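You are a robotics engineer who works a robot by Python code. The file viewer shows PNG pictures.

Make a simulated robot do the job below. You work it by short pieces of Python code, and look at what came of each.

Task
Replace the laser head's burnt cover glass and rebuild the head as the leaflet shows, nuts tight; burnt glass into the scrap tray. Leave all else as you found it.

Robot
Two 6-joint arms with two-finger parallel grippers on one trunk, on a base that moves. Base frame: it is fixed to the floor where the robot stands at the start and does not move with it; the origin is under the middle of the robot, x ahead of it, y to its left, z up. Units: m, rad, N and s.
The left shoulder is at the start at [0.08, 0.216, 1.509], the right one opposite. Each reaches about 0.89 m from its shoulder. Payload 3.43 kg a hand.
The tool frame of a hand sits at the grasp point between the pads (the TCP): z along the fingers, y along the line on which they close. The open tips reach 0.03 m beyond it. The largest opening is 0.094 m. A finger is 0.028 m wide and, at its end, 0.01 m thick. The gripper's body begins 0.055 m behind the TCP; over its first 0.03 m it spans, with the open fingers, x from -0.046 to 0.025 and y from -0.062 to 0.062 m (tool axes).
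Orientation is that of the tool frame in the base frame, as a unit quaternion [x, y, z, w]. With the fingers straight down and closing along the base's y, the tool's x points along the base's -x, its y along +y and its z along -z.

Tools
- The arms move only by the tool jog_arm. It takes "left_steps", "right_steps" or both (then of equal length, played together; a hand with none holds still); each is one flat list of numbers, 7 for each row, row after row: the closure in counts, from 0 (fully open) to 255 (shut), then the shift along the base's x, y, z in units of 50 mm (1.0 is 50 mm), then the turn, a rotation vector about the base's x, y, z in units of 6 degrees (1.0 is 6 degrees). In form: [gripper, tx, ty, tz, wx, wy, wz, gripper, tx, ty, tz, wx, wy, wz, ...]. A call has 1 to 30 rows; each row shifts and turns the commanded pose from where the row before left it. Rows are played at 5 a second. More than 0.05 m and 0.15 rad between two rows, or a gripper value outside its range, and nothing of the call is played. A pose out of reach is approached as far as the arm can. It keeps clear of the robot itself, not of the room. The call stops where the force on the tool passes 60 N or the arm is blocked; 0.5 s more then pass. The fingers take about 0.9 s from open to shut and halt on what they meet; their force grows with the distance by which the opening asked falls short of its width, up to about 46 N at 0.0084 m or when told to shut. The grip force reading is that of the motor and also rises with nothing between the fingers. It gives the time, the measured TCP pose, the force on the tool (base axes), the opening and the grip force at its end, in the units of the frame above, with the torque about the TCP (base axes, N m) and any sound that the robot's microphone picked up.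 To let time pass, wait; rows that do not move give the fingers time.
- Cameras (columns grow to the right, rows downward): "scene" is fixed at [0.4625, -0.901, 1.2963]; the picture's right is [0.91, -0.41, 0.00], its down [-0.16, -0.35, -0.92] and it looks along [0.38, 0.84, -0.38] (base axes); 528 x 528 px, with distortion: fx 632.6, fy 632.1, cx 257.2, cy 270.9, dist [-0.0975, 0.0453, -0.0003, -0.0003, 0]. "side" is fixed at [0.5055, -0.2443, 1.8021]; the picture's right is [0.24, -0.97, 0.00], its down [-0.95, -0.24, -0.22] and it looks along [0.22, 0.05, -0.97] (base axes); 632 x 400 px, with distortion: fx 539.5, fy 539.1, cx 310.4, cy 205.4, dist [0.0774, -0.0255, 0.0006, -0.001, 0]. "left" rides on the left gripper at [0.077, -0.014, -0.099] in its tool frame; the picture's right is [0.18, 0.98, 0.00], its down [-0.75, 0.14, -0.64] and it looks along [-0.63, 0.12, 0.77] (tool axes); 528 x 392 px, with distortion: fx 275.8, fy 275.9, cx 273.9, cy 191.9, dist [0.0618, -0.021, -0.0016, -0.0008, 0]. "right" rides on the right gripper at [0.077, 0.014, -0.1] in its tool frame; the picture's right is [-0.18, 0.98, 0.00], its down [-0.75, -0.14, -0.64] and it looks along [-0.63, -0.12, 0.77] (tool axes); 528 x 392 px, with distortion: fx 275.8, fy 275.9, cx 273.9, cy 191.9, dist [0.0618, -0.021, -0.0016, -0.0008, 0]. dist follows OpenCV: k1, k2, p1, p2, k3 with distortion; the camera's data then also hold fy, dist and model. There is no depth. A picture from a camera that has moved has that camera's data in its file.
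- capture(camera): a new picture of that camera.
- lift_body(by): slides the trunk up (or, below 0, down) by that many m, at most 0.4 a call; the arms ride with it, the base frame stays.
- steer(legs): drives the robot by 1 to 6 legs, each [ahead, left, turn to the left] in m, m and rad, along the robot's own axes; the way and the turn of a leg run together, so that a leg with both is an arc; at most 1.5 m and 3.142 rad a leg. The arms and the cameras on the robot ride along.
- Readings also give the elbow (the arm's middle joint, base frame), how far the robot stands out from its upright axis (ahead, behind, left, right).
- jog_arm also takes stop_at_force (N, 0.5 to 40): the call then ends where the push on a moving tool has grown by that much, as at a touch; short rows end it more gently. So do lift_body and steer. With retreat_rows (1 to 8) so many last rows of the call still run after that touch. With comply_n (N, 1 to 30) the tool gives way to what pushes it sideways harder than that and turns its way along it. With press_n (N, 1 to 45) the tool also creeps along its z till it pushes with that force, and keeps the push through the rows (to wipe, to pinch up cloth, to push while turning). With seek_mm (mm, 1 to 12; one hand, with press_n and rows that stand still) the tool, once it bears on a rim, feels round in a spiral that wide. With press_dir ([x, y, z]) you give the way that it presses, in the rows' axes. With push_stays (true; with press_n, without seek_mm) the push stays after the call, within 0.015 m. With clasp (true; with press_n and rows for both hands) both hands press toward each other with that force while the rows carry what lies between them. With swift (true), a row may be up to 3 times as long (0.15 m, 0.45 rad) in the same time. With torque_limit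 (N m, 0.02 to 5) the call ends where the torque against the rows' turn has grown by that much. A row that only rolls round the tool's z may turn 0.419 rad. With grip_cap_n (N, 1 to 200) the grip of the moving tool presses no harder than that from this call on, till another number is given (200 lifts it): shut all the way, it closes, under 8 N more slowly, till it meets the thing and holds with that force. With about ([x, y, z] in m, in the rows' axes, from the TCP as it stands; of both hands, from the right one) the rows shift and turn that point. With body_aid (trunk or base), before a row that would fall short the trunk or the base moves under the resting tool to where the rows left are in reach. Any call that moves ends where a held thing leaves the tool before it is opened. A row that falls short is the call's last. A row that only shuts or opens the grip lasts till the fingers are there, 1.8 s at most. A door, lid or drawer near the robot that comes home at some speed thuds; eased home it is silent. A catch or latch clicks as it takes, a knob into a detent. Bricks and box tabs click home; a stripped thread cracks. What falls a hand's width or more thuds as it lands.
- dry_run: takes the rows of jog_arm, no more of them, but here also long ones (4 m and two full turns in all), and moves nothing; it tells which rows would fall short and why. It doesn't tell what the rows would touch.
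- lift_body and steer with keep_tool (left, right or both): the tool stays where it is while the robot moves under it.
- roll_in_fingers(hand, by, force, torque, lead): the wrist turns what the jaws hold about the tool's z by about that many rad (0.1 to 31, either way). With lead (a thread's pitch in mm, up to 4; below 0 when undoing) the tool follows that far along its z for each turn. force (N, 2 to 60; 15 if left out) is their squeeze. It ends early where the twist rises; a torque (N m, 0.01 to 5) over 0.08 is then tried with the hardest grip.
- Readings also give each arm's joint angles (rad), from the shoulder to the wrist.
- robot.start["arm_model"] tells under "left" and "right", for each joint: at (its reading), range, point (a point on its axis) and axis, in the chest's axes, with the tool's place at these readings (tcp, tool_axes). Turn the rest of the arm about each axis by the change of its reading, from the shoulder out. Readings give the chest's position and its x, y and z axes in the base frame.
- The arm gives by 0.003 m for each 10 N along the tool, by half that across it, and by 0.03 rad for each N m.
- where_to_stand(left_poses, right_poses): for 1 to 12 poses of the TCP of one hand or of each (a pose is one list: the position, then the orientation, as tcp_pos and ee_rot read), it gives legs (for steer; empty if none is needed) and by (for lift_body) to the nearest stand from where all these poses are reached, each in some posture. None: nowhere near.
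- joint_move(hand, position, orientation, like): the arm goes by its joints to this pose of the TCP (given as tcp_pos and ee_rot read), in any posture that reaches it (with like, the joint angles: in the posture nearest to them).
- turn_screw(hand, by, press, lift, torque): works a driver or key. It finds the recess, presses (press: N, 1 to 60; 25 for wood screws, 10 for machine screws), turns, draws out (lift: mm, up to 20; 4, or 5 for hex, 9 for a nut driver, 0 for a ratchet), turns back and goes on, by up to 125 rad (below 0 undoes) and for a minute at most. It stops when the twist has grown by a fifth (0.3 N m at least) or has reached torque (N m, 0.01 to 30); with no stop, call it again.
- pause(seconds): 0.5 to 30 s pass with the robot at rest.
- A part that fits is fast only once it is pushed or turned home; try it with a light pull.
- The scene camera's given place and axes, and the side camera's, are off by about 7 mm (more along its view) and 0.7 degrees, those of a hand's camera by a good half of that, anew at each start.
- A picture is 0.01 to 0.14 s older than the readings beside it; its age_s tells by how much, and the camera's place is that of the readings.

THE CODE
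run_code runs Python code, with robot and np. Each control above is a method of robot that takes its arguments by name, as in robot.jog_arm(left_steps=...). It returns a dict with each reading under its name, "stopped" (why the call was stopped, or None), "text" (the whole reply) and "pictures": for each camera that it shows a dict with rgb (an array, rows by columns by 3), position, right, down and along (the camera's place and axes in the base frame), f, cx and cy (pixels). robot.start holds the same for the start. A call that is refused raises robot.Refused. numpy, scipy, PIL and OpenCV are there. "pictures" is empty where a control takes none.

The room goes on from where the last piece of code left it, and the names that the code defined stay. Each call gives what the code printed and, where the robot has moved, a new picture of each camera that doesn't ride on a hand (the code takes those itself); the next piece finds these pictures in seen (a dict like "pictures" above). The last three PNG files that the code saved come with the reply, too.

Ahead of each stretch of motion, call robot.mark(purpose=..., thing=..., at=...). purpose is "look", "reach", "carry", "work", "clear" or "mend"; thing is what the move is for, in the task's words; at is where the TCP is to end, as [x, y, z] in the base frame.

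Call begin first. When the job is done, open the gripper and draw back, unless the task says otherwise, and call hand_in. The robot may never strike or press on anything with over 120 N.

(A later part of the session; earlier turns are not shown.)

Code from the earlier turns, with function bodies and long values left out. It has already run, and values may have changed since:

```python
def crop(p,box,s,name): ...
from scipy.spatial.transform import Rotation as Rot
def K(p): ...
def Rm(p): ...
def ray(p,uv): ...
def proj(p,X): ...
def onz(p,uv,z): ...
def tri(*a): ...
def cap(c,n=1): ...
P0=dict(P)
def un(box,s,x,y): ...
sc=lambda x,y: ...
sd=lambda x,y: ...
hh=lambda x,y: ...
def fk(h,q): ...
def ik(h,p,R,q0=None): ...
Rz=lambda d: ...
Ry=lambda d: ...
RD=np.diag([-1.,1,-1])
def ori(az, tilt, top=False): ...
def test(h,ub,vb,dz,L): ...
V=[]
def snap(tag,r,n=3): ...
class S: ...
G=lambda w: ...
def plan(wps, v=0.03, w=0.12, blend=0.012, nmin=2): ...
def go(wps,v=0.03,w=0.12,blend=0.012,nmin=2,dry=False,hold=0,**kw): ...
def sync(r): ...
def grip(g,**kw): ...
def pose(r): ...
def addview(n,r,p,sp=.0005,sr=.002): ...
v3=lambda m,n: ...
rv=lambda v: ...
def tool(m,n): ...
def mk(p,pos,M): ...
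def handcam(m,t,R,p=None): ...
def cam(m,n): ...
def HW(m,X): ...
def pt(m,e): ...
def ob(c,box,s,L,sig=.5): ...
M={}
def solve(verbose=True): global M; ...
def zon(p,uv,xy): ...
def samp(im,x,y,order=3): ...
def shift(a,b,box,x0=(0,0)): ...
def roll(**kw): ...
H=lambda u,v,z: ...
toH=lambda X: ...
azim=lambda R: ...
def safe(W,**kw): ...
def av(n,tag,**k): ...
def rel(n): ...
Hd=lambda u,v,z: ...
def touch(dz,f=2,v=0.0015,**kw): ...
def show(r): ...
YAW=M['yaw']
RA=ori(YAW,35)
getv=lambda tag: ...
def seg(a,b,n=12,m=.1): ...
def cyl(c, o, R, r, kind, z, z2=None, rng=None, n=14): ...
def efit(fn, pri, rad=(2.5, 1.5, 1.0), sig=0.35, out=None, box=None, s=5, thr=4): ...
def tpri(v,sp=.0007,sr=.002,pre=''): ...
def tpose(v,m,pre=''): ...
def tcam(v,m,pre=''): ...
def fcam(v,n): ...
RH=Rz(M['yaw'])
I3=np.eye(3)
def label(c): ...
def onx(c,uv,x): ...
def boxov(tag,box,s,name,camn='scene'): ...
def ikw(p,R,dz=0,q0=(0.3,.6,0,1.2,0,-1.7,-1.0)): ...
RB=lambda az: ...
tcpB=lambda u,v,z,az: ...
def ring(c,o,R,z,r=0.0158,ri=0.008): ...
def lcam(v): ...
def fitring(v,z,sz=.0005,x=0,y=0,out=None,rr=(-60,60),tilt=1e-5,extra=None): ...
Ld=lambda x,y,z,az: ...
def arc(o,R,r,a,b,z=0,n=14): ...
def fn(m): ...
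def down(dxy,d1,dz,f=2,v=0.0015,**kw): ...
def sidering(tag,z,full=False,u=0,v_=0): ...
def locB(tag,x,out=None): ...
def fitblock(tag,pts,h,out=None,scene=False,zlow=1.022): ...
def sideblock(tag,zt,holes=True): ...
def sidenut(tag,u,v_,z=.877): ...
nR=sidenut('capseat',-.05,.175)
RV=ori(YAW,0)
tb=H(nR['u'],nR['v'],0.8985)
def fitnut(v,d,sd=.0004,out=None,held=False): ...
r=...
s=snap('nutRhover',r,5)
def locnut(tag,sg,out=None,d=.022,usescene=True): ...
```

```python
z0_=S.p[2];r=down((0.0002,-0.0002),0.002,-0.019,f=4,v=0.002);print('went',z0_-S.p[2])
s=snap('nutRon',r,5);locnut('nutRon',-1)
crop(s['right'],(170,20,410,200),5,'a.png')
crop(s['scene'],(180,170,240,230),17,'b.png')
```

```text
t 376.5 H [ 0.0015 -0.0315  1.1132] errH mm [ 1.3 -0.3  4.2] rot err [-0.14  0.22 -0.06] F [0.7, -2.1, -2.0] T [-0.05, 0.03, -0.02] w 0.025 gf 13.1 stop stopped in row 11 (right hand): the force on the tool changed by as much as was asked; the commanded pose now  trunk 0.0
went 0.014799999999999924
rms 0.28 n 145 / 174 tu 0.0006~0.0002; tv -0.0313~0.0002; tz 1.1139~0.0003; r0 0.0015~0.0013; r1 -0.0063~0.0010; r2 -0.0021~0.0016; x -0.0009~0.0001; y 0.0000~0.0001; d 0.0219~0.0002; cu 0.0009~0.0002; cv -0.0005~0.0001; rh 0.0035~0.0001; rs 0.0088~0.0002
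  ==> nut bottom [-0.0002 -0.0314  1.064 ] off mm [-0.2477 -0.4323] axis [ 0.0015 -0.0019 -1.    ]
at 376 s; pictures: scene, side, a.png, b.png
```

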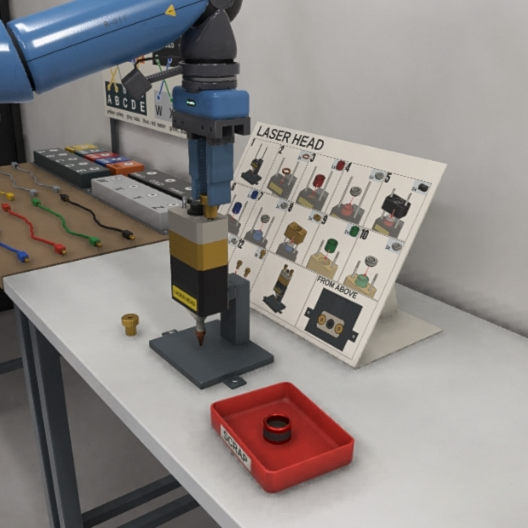

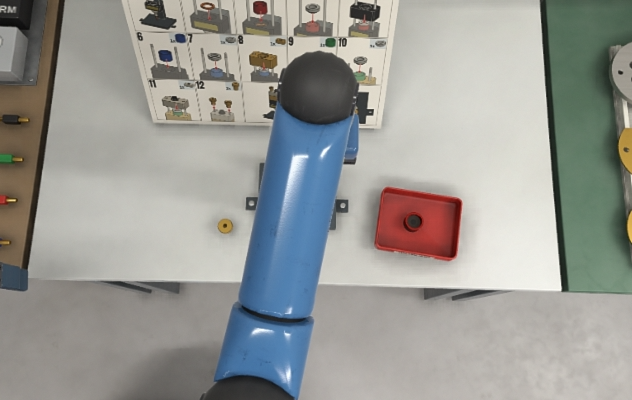

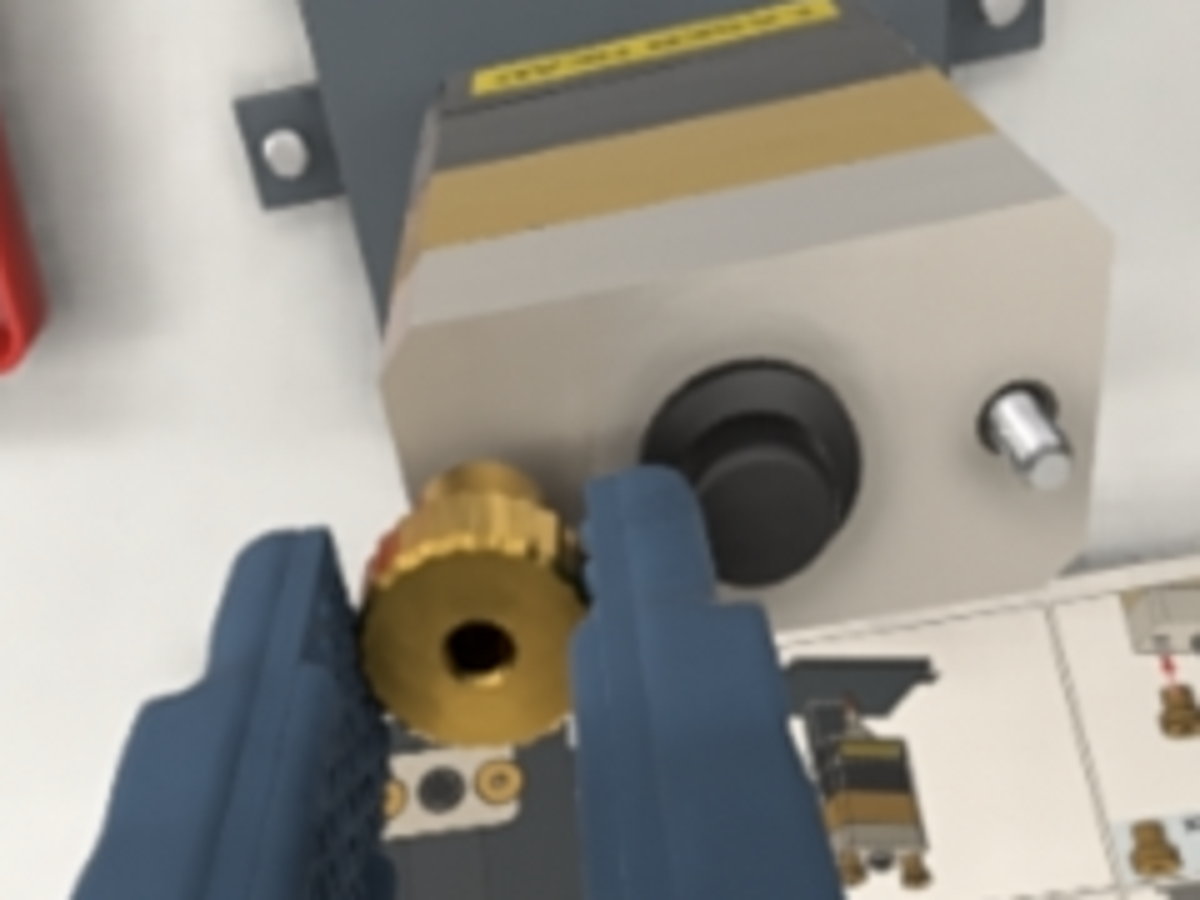

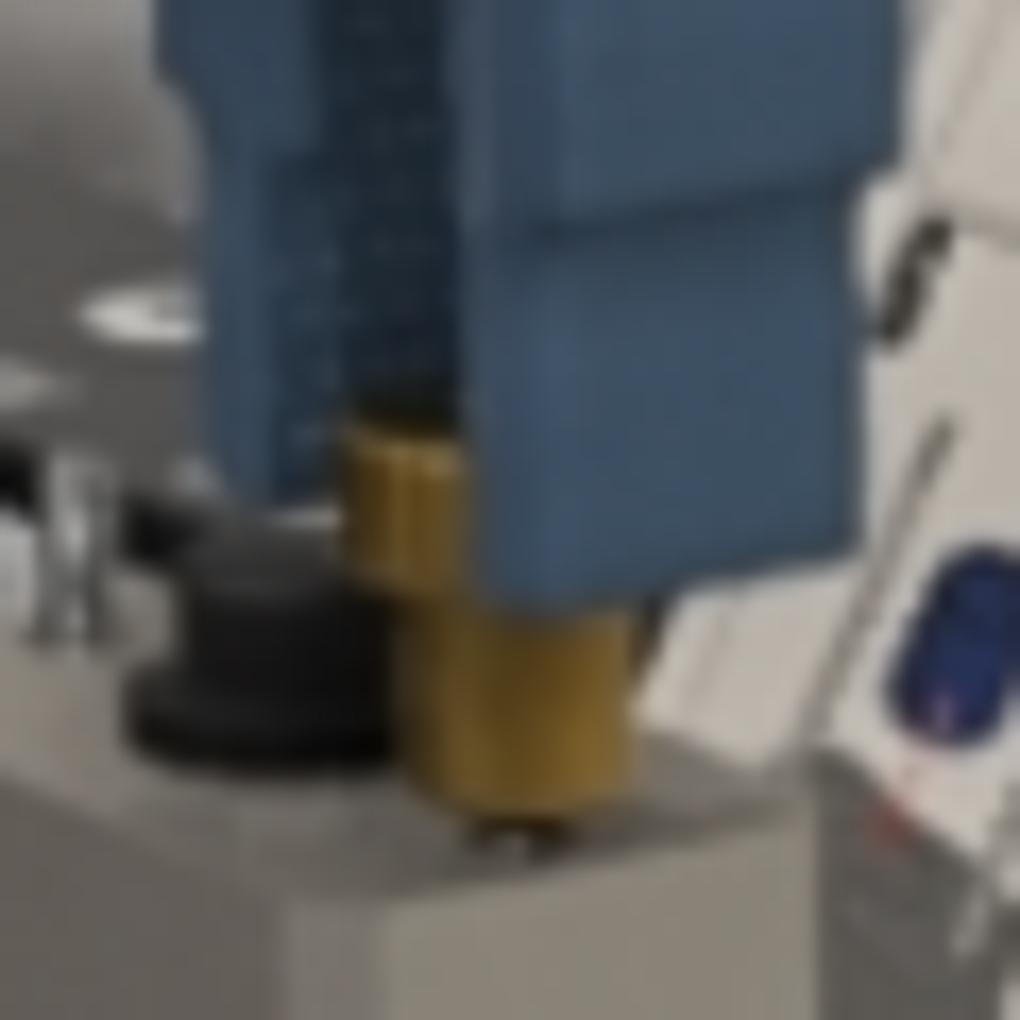

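```python
robot.mark(purpose='work',thing='right nut',at=list(H(0,-.031,1.109)))
r=roll(by=31,force=15,lead=1.25,torque=0.6)
print(r['text'][-250:],S.R[:,2],azim(S.R))
s=snap('nutRroll',r,5)
crop(s['right'],(170,20,410,200),5,'a.png')
crop(s['scene'],(180,170,240,230),17,'b.png')
```

```text
t 433.9 H [ 0.0006 -0.0309  1.1108] errH mm [ 0.4  0.3 -2.4] rot err [  -0.56    0.59 -160.89] F [0.57, 0.17, -0.27] T [0.01, 0.03, 0.0] w 0.0393 gf 0.1 stop  trunk 0.0
   fingers rolled : 24.784
   strokes : 9
obot x, y, heading: [-0.0065, -0.0415, 0.349]
stands out: [0.735, 0.378, 0.342, 0.449]
chest position: [-0.005, -0.0416, 1.5083]
chest axes: [[0.9393, 0.3431, -0.0001], [-0.3431, 0.9393, -0.0001], [0.0, 0.0001, 1.0]]
fingers rolled: 24.784
strokes: 9 [-0.008  0.006 -1.   ] -148.20458275803526
at 434 s; pictures: scene, side, a.png, b.png
```

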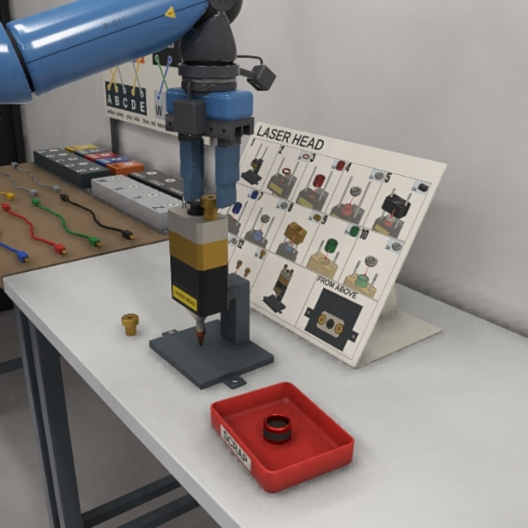

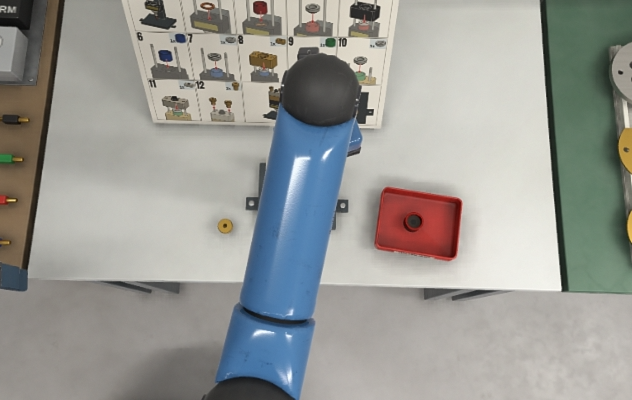

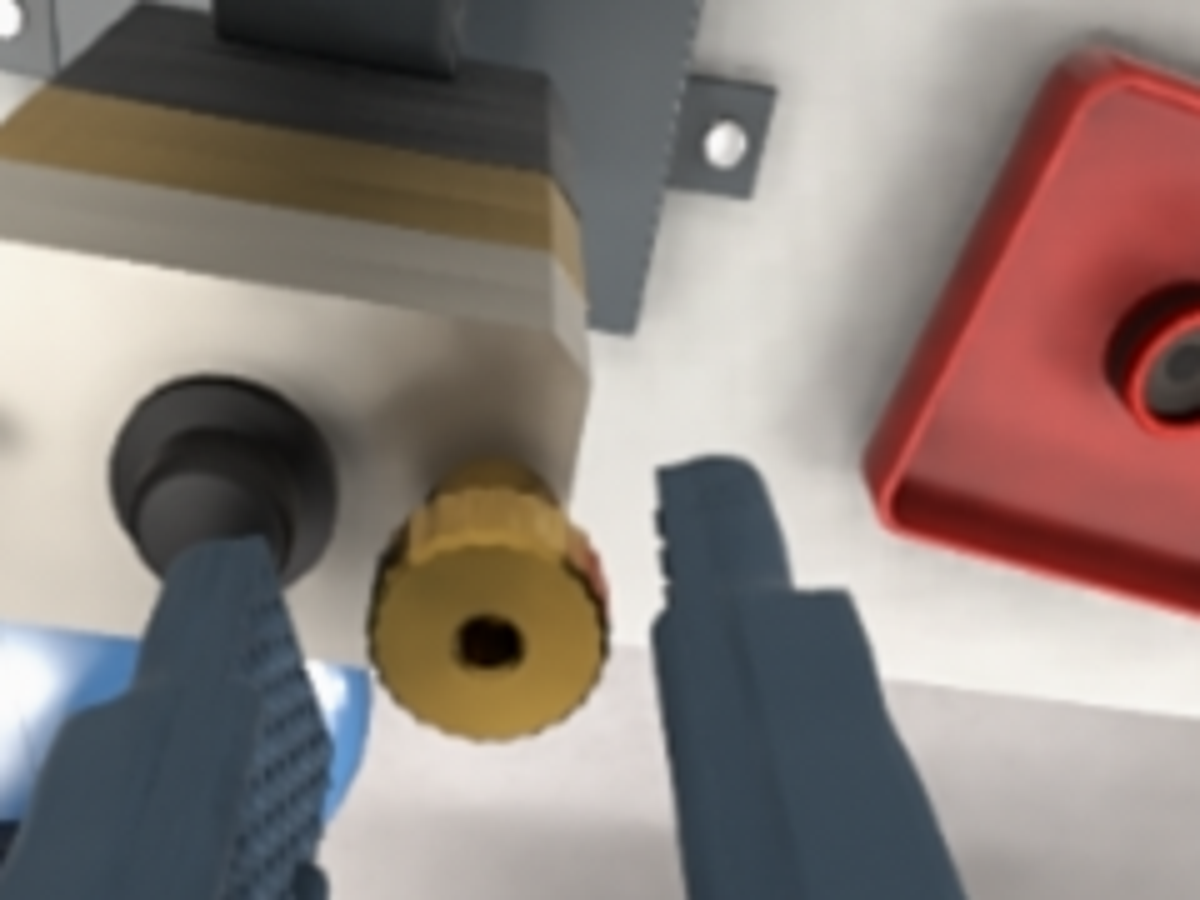

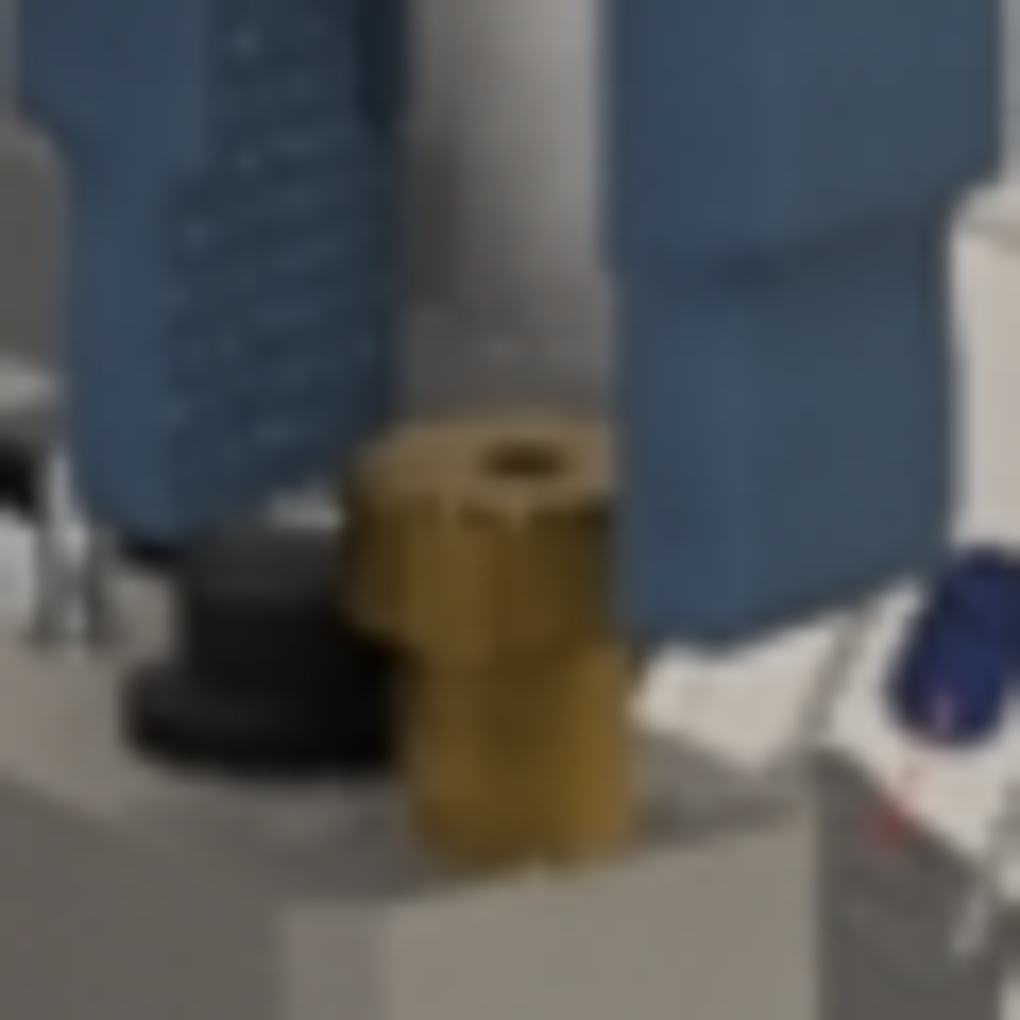

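```python
r=roll(by=9,force=15,lead=1.0,torque=0.6)
print(r['stopped'],r['text'][-200:],S.R[:,2],azim(S.R))
s=snap('nutRtight',r,5)
crop(s['right'],(170,20,410,200),5,'a.png')
im=np.hstack([p['rgb'][180:230,190:235] for p in(P0['scene'],getv('nutRroll')['scene'],s['scene'])])
crop(im,(0,0,135,50),13,'b.png')
```

```text
t 468.6 H [ 0.0012 -0.0318  1.1112] errH mm [ 0.6 -1.   0.4] rot err [ 0.06 -0.32 24.15] F [-0.39, 0.09, 0.64] T [-0.02, 0.03, 0.0] w 0.0391 gf 0.1 stop  trunk 0.0
   fingers rolled : 9.006
   strokes : 6
None ands out: [0.728, 0.378, 0.342, 0.45]
chest position: [-0.0046, -0.0418, 1.5083]
chest axes: [[0.9393, 0.3432, -0.0002], [-0.3432, 0.9393, 0.0001], [0.0003, 0.0, 1.0]]
fingers rolled: 9.006
strokes: 6 [-0.0046  0.0044 -1.    ] -124.05035280317223
at 469 s; pictures: scene, side, a.png, b.png
```

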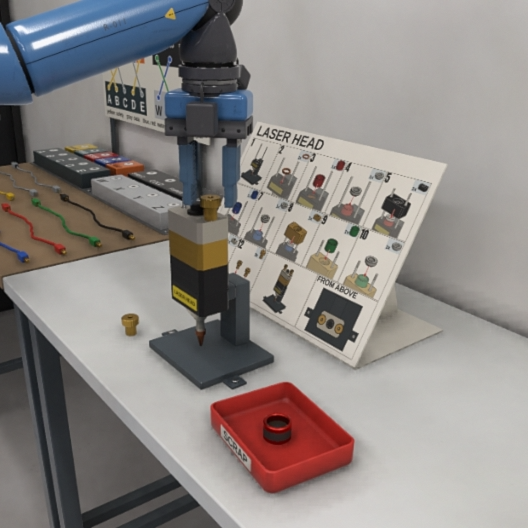

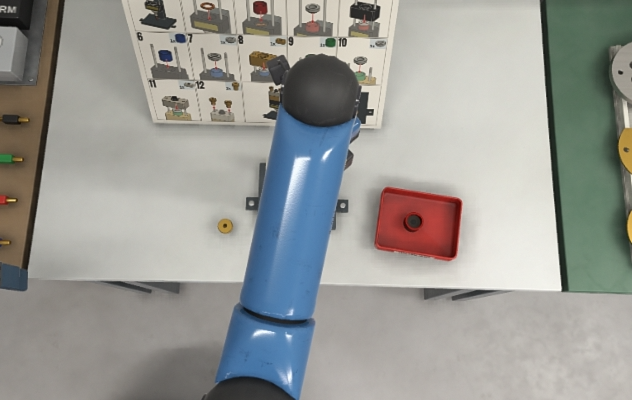

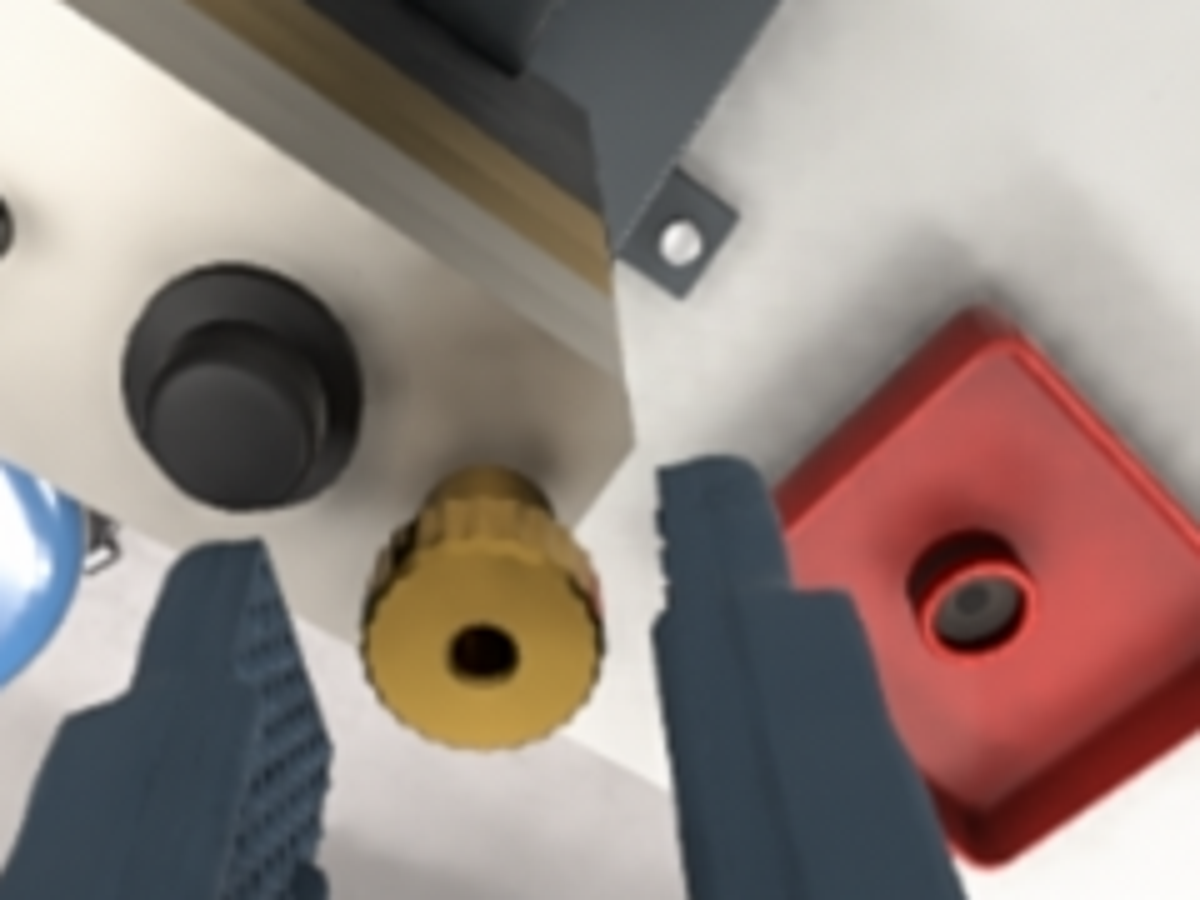

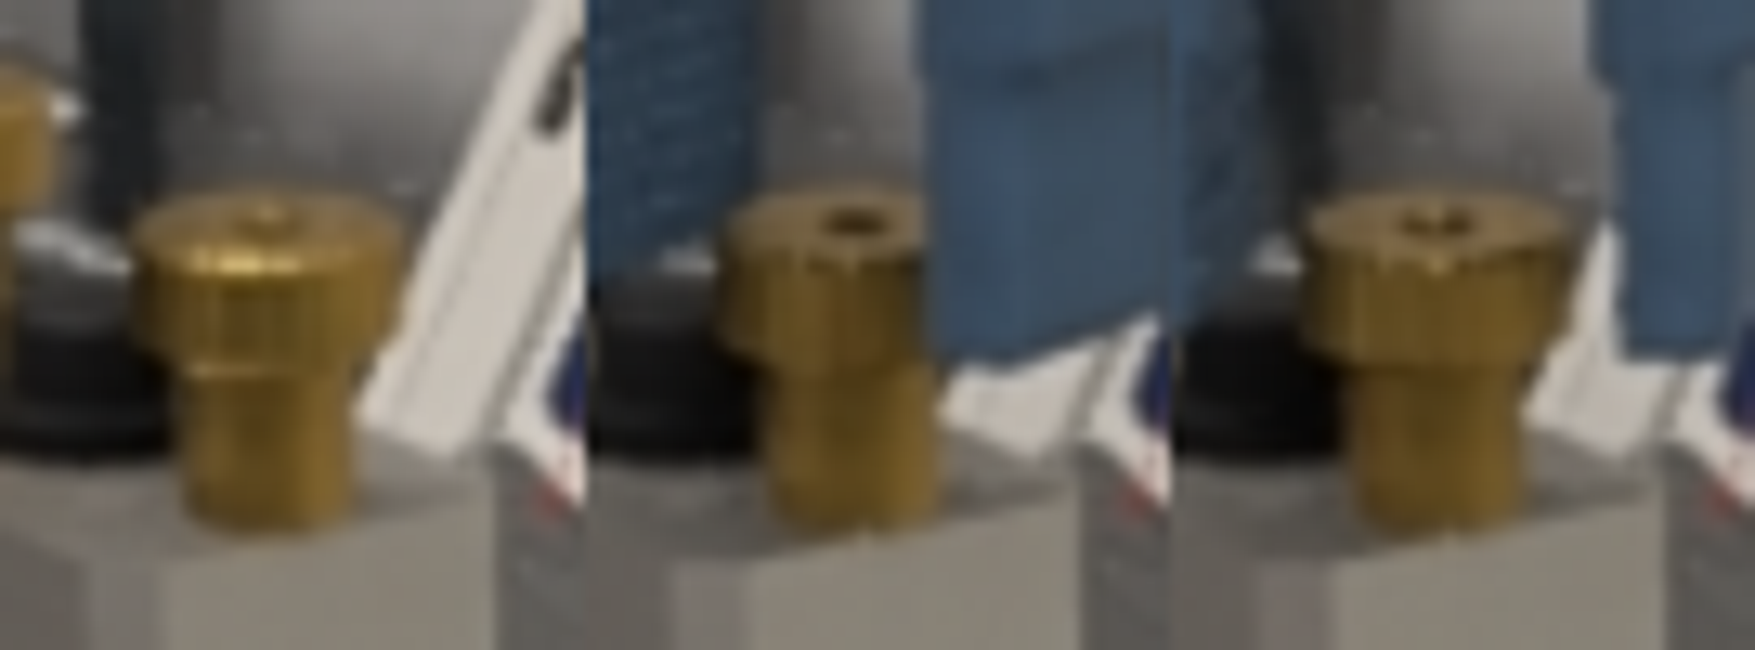

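```python
S.g=G(0.039);a0=azim(S.R)
r=go([(S.p+[0,0,-0.0015],ori(a0,0),G(0.031))],nmin=1)
r=grip(255,grip_cap_n=200)
A=[snap('tq0',r)]
for k in range(3):
    r=go([(S.p,Rz(-5)@S.R,255)],w=0.05,hold=2,torque_limit=1.0);A.append(snap(f'tq{k+1}',r))
    if r['stopped']: break
im=np.hstack([a['right']['rgb'][105:180,235:300] for a in A]);crop(im,(0,0,im.shape[1],75),7,'a.png')
```

```text
t 469.8 H [-0.0001 -0.0317  1.1092] errH mm [-1.3  0.1 -0.5] rot err [ 0.1   0.05 -0.  ] F [0.2, -0.5, -0.7] T [-0.03, -0.02, 0.02] w 0.0335 gf 0.1 stop  trunk 0.0
t 470.3 H [ 0.0002 -0.0321  1.1093] errH mm [-1.  -0.3 -0.4] rot err [ 0.05 -0.1  -0.  ] F [0.01, -0.38, 0.51] T [0.04, 0.07, 0.03] w 0.0248 gf 46.1 stop  trunk 0.0
t 471.6 H [-0.0008 -0.0306  1.1089] errH mm [-2.   1.3 -0.8] rot err [0.   0.   0.59] F [-0.44, 0.65, 0.0] T [0.04, -0.03, 0.26] w 0.0247 gf 46.1 stop  trunk 0.0
t 472.9 H [-0.0009 -0.0307  1.1088] errH mm [-2.1  1.1 -0.9] rot err [0.   0.   0.82] F [-0.97, 1.47, 0.39] T [-0.01, 0.0, 0.33] w 0.0247 gf 46.1 stop  trunk 0.0
t 474.2 H [-0.0013 -0.0309  1.1089] errH mm [-2.4  1.  -0.8] rot err [ 0.04 -0.11  0.63] F [1.06, -0.85, -0.01] T [0.17, 0.21, 0.23] w 0.0242 gf 46.4 stop  trunk 0.0
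at 474 s; pictures: scene, side, a.png
```

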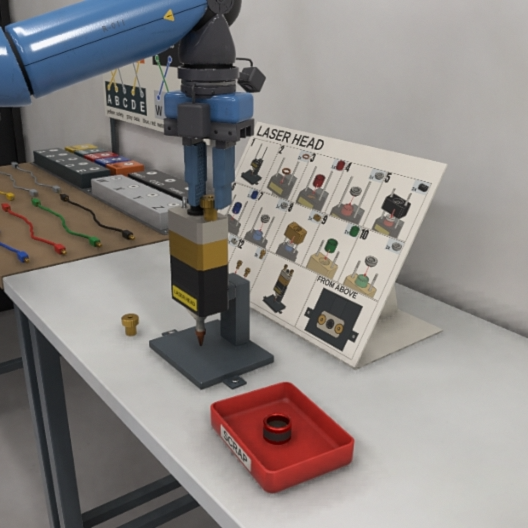

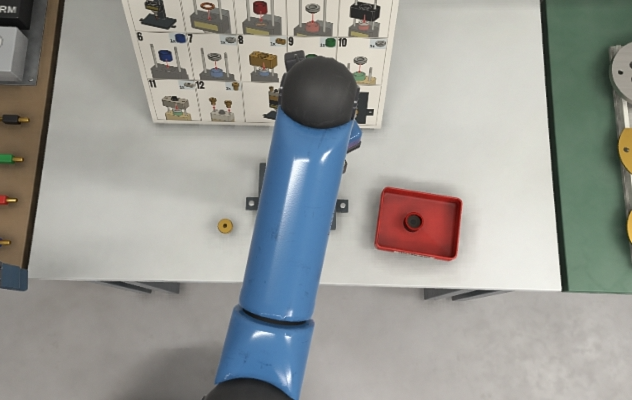

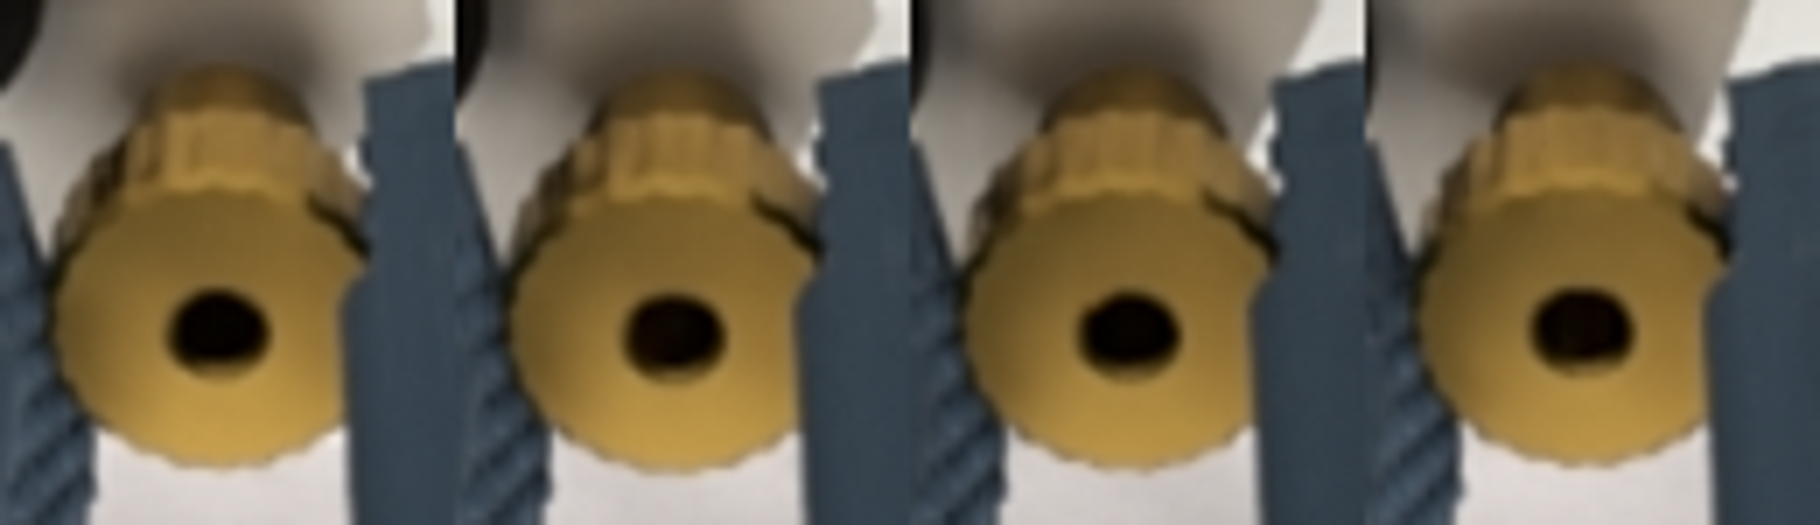

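```python
import inspect
from PIL import Image
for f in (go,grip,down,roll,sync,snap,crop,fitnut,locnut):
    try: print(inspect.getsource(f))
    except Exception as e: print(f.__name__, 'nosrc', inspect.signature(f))
print(S.p,toH(S.p),azim(S.R),S.g)
print(S.r['text'])
v=getv('tq0'); print(type(v), v.keys() if hasattr(v,'keys') else None)
```

```text
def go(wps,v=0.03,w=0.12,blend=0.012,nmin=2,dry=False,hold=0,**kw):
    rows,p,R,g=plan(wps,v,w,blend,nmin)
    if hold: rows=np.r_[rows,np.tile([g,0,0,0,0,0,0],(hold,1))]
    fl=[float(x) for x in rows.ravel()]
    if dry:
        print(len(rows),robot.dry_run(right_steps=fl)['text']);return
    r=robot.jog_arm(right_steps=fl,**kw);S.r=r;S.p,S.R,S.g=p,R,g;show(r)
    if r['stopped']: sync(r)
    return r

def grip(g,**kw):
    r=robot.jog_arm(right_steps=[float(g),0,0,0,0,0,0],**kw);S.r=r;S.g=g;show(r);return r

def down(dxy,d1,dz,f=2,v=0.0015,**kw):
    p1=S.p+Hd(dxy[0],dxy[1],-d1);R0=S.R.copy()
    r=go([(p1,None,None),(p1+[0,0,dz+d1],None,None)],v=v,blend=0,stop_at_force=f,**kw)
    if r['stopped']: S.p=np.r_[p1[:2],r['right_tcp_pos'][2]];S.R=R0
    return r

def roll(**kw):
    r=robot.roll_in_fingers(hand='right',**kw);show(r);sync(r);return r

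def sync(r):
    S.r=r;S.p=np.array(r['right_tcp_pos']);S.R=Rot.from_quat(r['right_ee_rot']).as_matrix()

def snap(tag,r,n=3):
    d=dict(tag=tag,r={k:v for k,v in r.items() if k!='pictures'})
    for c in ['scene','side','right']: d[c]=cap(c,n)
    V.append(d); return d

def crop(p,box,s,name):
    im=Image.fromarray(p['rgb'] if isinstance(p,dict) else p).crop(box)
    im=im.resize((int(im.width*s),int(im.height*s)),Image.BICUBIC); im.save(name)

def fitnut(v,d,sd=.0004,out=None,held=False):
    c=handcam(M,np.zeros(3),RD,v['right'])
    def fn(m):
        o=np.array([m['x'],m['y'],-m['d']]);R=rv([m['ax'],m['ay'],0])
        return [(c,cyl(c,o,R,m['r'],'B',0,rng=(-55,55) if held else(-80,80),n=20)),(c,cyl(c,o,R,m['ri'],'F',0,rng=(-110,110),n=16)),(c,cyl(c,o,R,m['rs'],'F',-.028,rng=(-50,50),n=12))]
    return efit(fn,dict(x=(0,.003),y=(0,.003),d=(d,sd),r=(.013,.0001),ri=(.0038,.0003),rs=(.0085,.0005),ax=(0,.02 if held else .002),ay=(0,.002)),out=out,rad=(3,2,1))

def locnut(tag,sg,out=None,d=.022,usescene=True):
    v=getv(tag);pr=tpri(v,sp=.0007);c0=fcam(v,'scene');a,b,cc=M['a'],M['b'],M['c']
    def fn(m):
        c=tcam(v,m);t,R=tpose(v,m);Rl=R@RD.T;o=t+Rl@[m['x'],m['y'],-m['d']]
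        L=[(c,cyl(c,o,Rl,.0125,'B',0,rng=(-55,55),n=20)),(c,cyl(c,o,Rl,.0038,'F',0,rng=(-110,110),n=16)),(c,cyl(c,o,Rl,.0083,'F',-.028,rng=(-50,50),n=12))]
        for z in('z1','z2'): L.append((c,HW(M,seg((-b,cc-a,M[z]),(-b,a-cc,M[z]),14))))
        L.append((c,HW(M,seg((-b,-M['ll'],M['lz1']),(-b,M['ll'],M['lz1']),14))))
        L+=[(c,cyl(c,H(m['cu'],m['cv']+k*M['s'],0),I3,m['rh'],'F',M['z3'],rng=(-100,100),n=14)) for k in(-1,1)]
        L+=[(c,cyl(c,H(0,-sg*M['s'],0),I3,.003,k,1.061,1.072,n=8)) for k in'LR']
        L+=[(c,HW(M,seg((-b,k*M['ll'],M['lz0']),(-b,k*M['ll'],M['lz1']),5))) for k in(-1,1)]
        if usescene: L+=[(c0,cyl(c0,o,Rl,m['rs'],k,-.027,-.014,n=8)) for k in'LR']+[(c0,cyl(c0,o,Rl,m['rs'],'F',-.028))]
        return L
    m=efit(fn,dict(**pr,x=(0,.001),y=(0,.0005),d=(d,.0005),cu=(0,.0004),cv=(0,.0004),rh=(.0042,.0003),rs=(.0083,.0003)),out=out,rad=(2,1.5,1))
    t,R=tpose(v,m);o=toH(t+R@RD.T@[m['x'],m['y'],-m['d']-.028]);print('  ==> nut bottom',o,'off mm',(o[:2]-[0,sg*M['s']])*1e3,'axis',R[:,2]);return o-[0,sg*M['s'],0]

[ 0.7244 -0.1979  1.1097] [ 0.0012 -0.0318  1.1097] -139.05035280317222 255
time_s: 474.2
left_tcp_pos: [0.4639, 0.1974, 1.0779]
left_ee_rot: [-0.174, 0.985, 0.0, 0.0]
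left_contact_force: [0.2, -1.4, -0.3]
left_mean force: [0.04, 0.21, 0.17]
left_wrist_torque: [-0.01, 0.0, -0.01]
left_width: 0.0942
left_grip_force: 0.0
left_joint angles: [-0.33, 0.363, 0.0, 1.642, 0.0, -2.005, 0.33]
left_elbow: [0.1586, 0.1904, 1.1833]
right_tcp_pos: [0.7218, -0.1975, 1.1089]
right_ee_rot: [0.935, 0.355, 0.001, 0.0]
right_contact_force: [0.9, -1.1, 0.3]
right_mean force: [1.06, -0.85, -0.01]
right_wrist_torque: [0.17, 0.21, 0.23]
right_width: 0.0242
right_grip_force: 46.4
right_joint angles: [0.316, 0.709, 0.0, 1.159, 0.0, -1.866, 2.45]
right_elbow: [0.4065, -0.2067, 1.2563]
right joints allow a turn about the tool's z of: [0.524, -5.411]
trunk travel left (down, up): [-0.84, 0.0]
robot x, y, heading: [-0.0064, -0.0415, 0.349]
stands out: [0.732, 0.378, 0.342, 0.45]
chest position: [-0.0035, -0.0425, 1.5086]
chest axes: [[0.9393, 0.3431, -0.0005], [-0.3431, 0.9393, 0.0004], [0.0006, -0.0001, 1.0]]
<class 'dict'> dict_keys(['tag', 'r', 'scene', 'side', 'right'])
at 474 s; pictures: none, as the robot has not moved
```

```python
ims=[]
for t in ('tq0','tq1','tq2','tq3'):
    v=getv(t)
    a=Image.fromarray(v['right']['rgb']).crop((220,70,360,190)).resize((700,600),Image.BICUBIC)
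    ims.append(np.array(a))
    print(t,v['r']['right_wrist_torque'],v['r']['right_tcp_pos'],azim(Rot.from_quat(v['r']['right_ee_rot']).as_matrix()),v['r']['right_width'])
Image.fromarray(np.vstack([np.hstack(ims[:2]),np.hstack(ims[2:])])).save('a.png')
ims=[]
for p in (P0['scene'],getv('tq0')['scene'],getv('tq3')['scene']):
    ims.append(np.array(Image.fromarray(p['rgb']).crop((170,150,240,230)).resize((630,720),Image.BICUBIC)))
Image.fromarray(np.hstack(ims)).save('b.png')
print([d['tag'] for d in V])
```

```text
tq0 [0.04, 0.07, 0.03] [0.7235, -0.1984, 1.1093] -124.05058764809297 0.0248
tq1 [0.04, -0.03, 0.26] [0.7222, -0.1971, 1.1089] -128.4577881058963 0.0247
tq2 [-0.01, 0.0, 0.33] [0.7221, -0.1973, 1.1088] -133.22671569203604 0.0247
tq3 [0.17, 0.21, 0.23] [0.7218, -0.1975, 1.1089] -138.4185874679346 0.0242
['stand', 'hoverR', 'atR', 'rollR1', 'rollR2', 'nutRup', 'nutRdown', 'hoverL', 'atL', 'rollL', 'rollL2', 'nutLdown', 'atcap', 'capgrip', 'capup', 'capdown', 'capfree', 'atgold', 'goldgrip', 'goldup', 'golddown', 'goldfree', 'atblack', 'blackgrip', 'blackup', 'blackdown', 'blackfree', 'preB', 'atB', 'Bgrip', 'Bup', 'scrape0', 'scrape1', 'scrape2', 'traydown', 'atspacer', 'spgrip', 'spup', 'sphover', 'spdown', 'newgrip', 'newabove', 'newhover', 'newdown', 'glassin', 'atblack2', 'blackgrip2', 'blackhover', 'blackon', 'blackon2', 'blackseat', 'atgold2', 'goldgrip2', 'goldhover', 'goldon', 'goldseat', 'atcap2', 'capgrip2', 'caphover', 'capon', 'capseat', 'hovernutR', 'nutRgrip', 'nutRhover', 'nutRon', 'nutRroll', 'nutRtight', 'tq0', 'tq1', 'tq2', 'tq3']
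at 474 s; pictures: a.png, b.png
```

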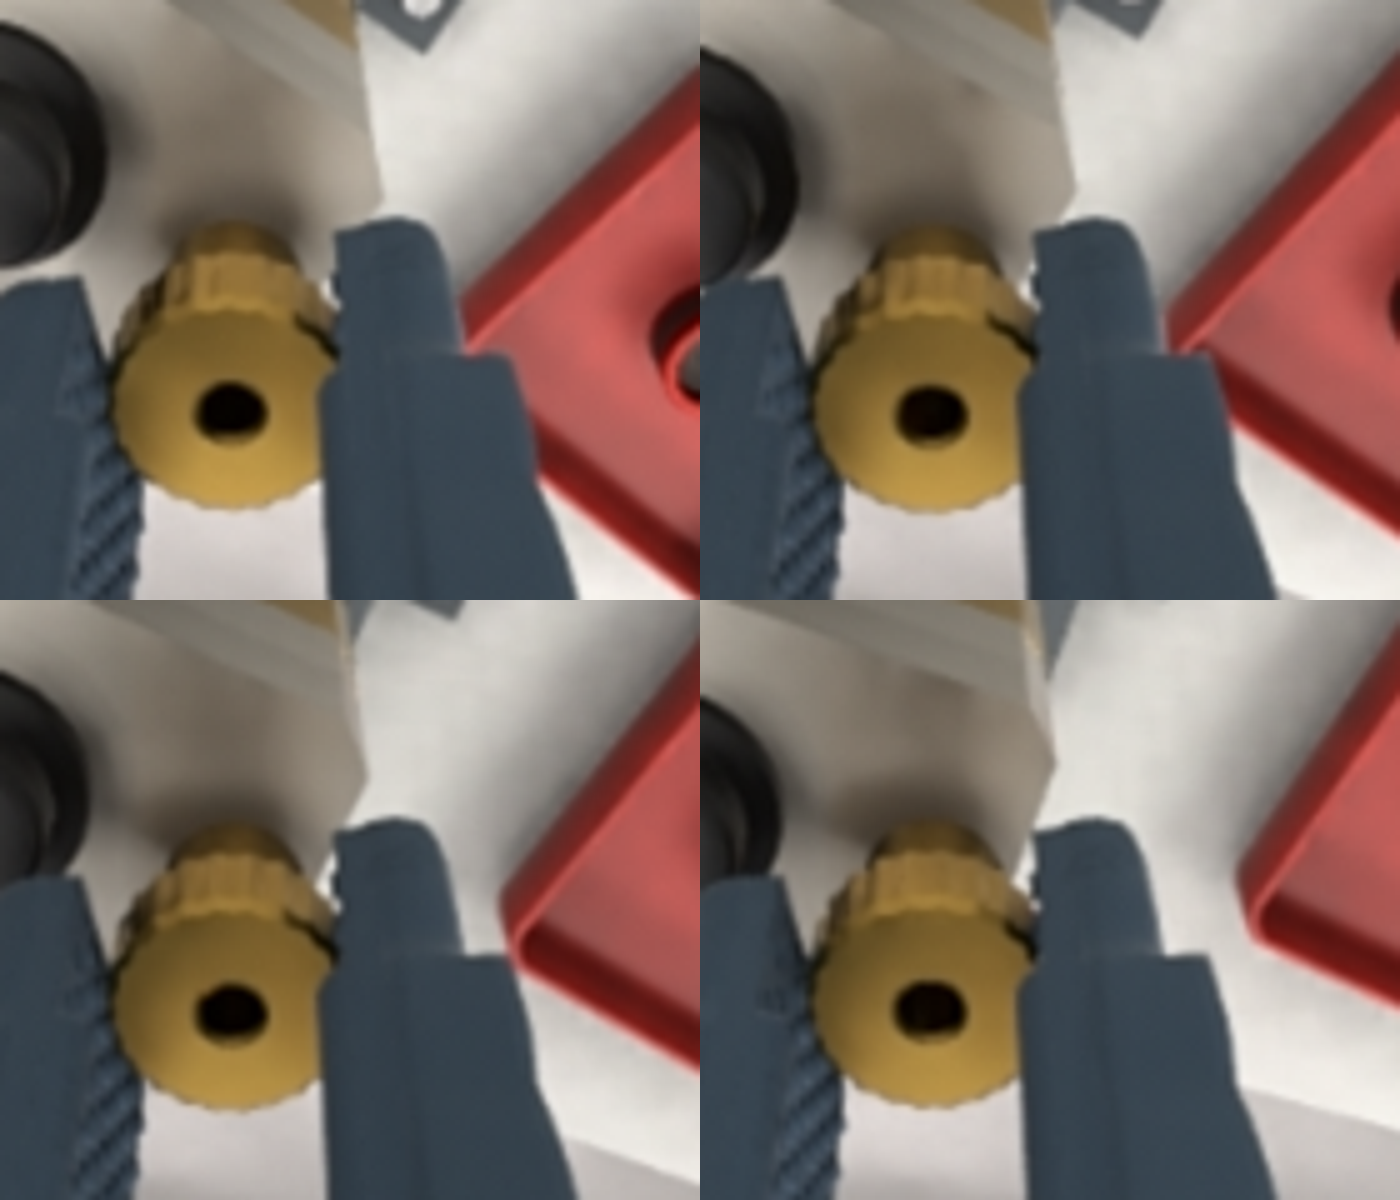

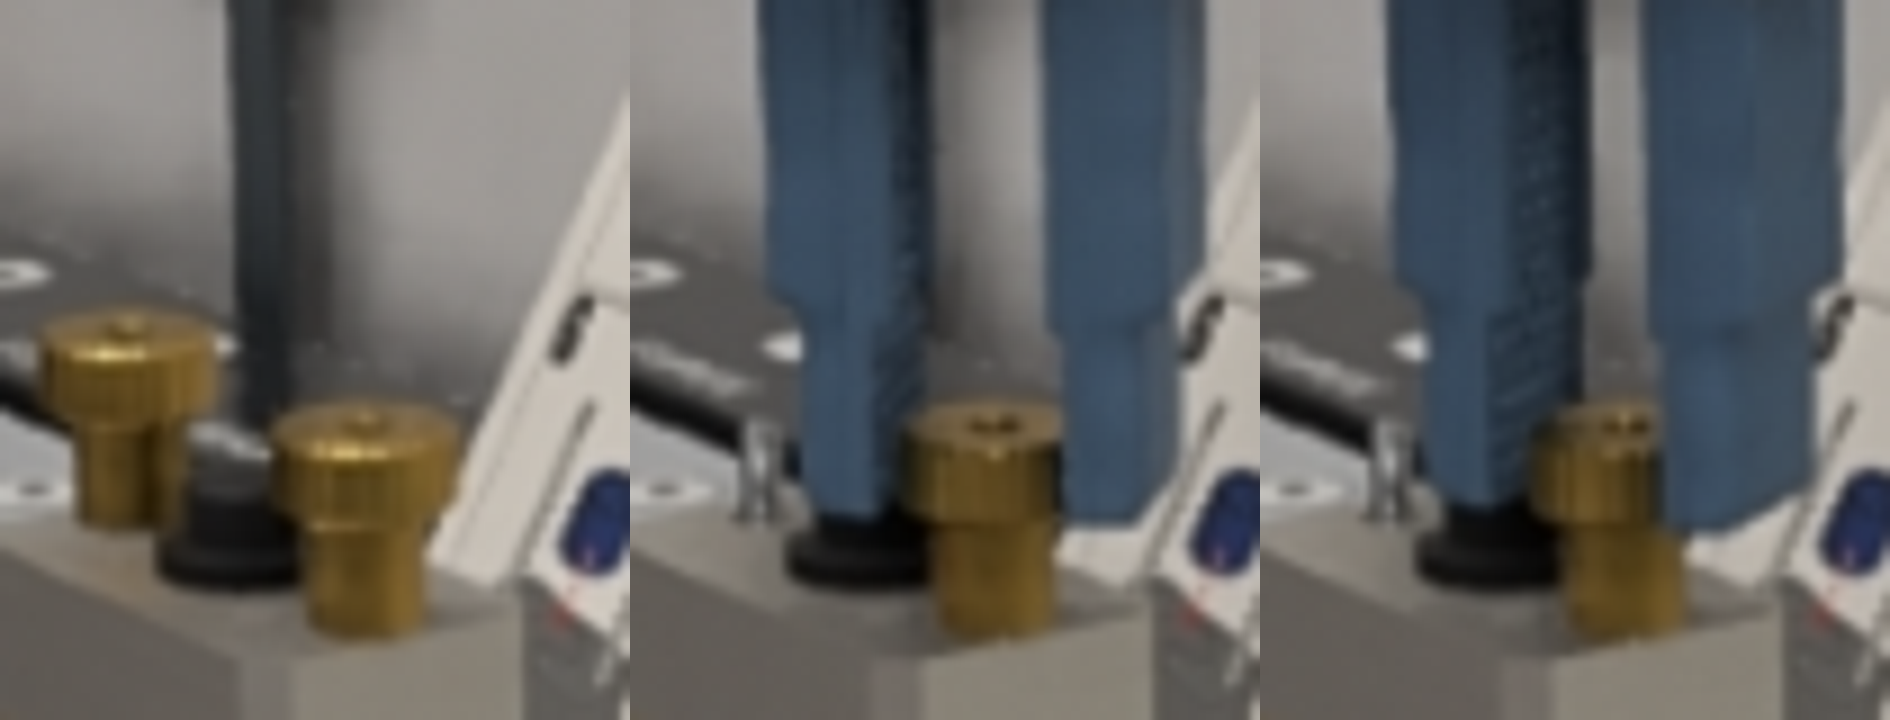

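```python
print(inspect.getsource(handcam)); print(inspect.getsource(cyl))
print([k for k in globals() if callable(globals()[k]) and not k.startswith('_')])
ims=[]
for t in ('nutRroll','nutRtight','tq0','tq1','tq2','tq3'):
    v=getv(t)
    a=Image.fromarray(v['right']['rgb']).crop((238,112,294,176)).resize((56*10,64*10),Image.LANCZOS)
    ims.append(np.array(a))
Image.fromarray(np.vstack([np.hstack(ims[:3]),np.hstack(ims[3:])])).save('a.png')
```

```text
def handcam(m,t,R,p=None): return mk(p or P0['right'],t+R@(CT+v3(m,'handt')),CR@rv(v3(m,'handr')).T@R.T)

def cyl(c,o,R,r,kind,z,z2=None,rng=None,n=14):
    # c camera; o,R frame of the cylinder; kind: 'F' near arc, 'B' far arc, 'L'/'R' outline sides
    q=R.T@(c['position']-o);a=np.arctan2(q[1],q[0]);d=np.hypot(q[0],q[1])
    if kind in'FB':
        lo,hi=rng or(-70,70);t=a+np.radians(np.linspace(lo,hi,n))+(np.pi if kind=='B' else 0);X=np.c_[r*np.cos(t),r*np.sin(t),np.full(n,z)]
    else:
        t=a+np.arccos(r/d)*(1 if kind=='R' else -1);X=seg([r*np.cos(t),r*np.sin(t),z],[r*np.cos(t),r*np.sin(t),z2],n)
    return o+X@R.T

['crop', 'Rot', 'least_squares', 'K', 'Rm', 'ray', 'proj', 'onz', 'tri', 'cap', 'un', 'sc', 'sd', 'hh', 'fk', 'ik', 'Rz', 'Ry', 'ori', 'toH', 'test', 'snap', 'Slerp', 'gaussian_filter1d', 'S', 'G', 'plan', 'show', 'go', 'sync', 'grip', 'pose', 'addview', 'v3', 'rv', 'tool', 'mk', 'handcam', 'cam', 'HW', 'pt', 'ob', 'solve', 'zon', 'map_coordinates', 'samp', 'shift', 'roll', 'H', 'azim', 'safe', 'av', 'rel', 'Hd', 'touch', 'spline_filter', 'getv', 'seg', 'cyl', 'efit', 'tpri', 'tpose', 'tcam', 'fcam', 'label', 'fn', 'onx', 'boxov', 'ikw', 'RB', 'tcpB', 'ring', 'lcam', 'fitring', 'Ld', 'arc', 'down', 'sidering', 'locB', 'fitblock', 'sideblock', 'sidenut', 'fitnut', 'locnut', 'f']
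at 474 s; pictures: a.png
```

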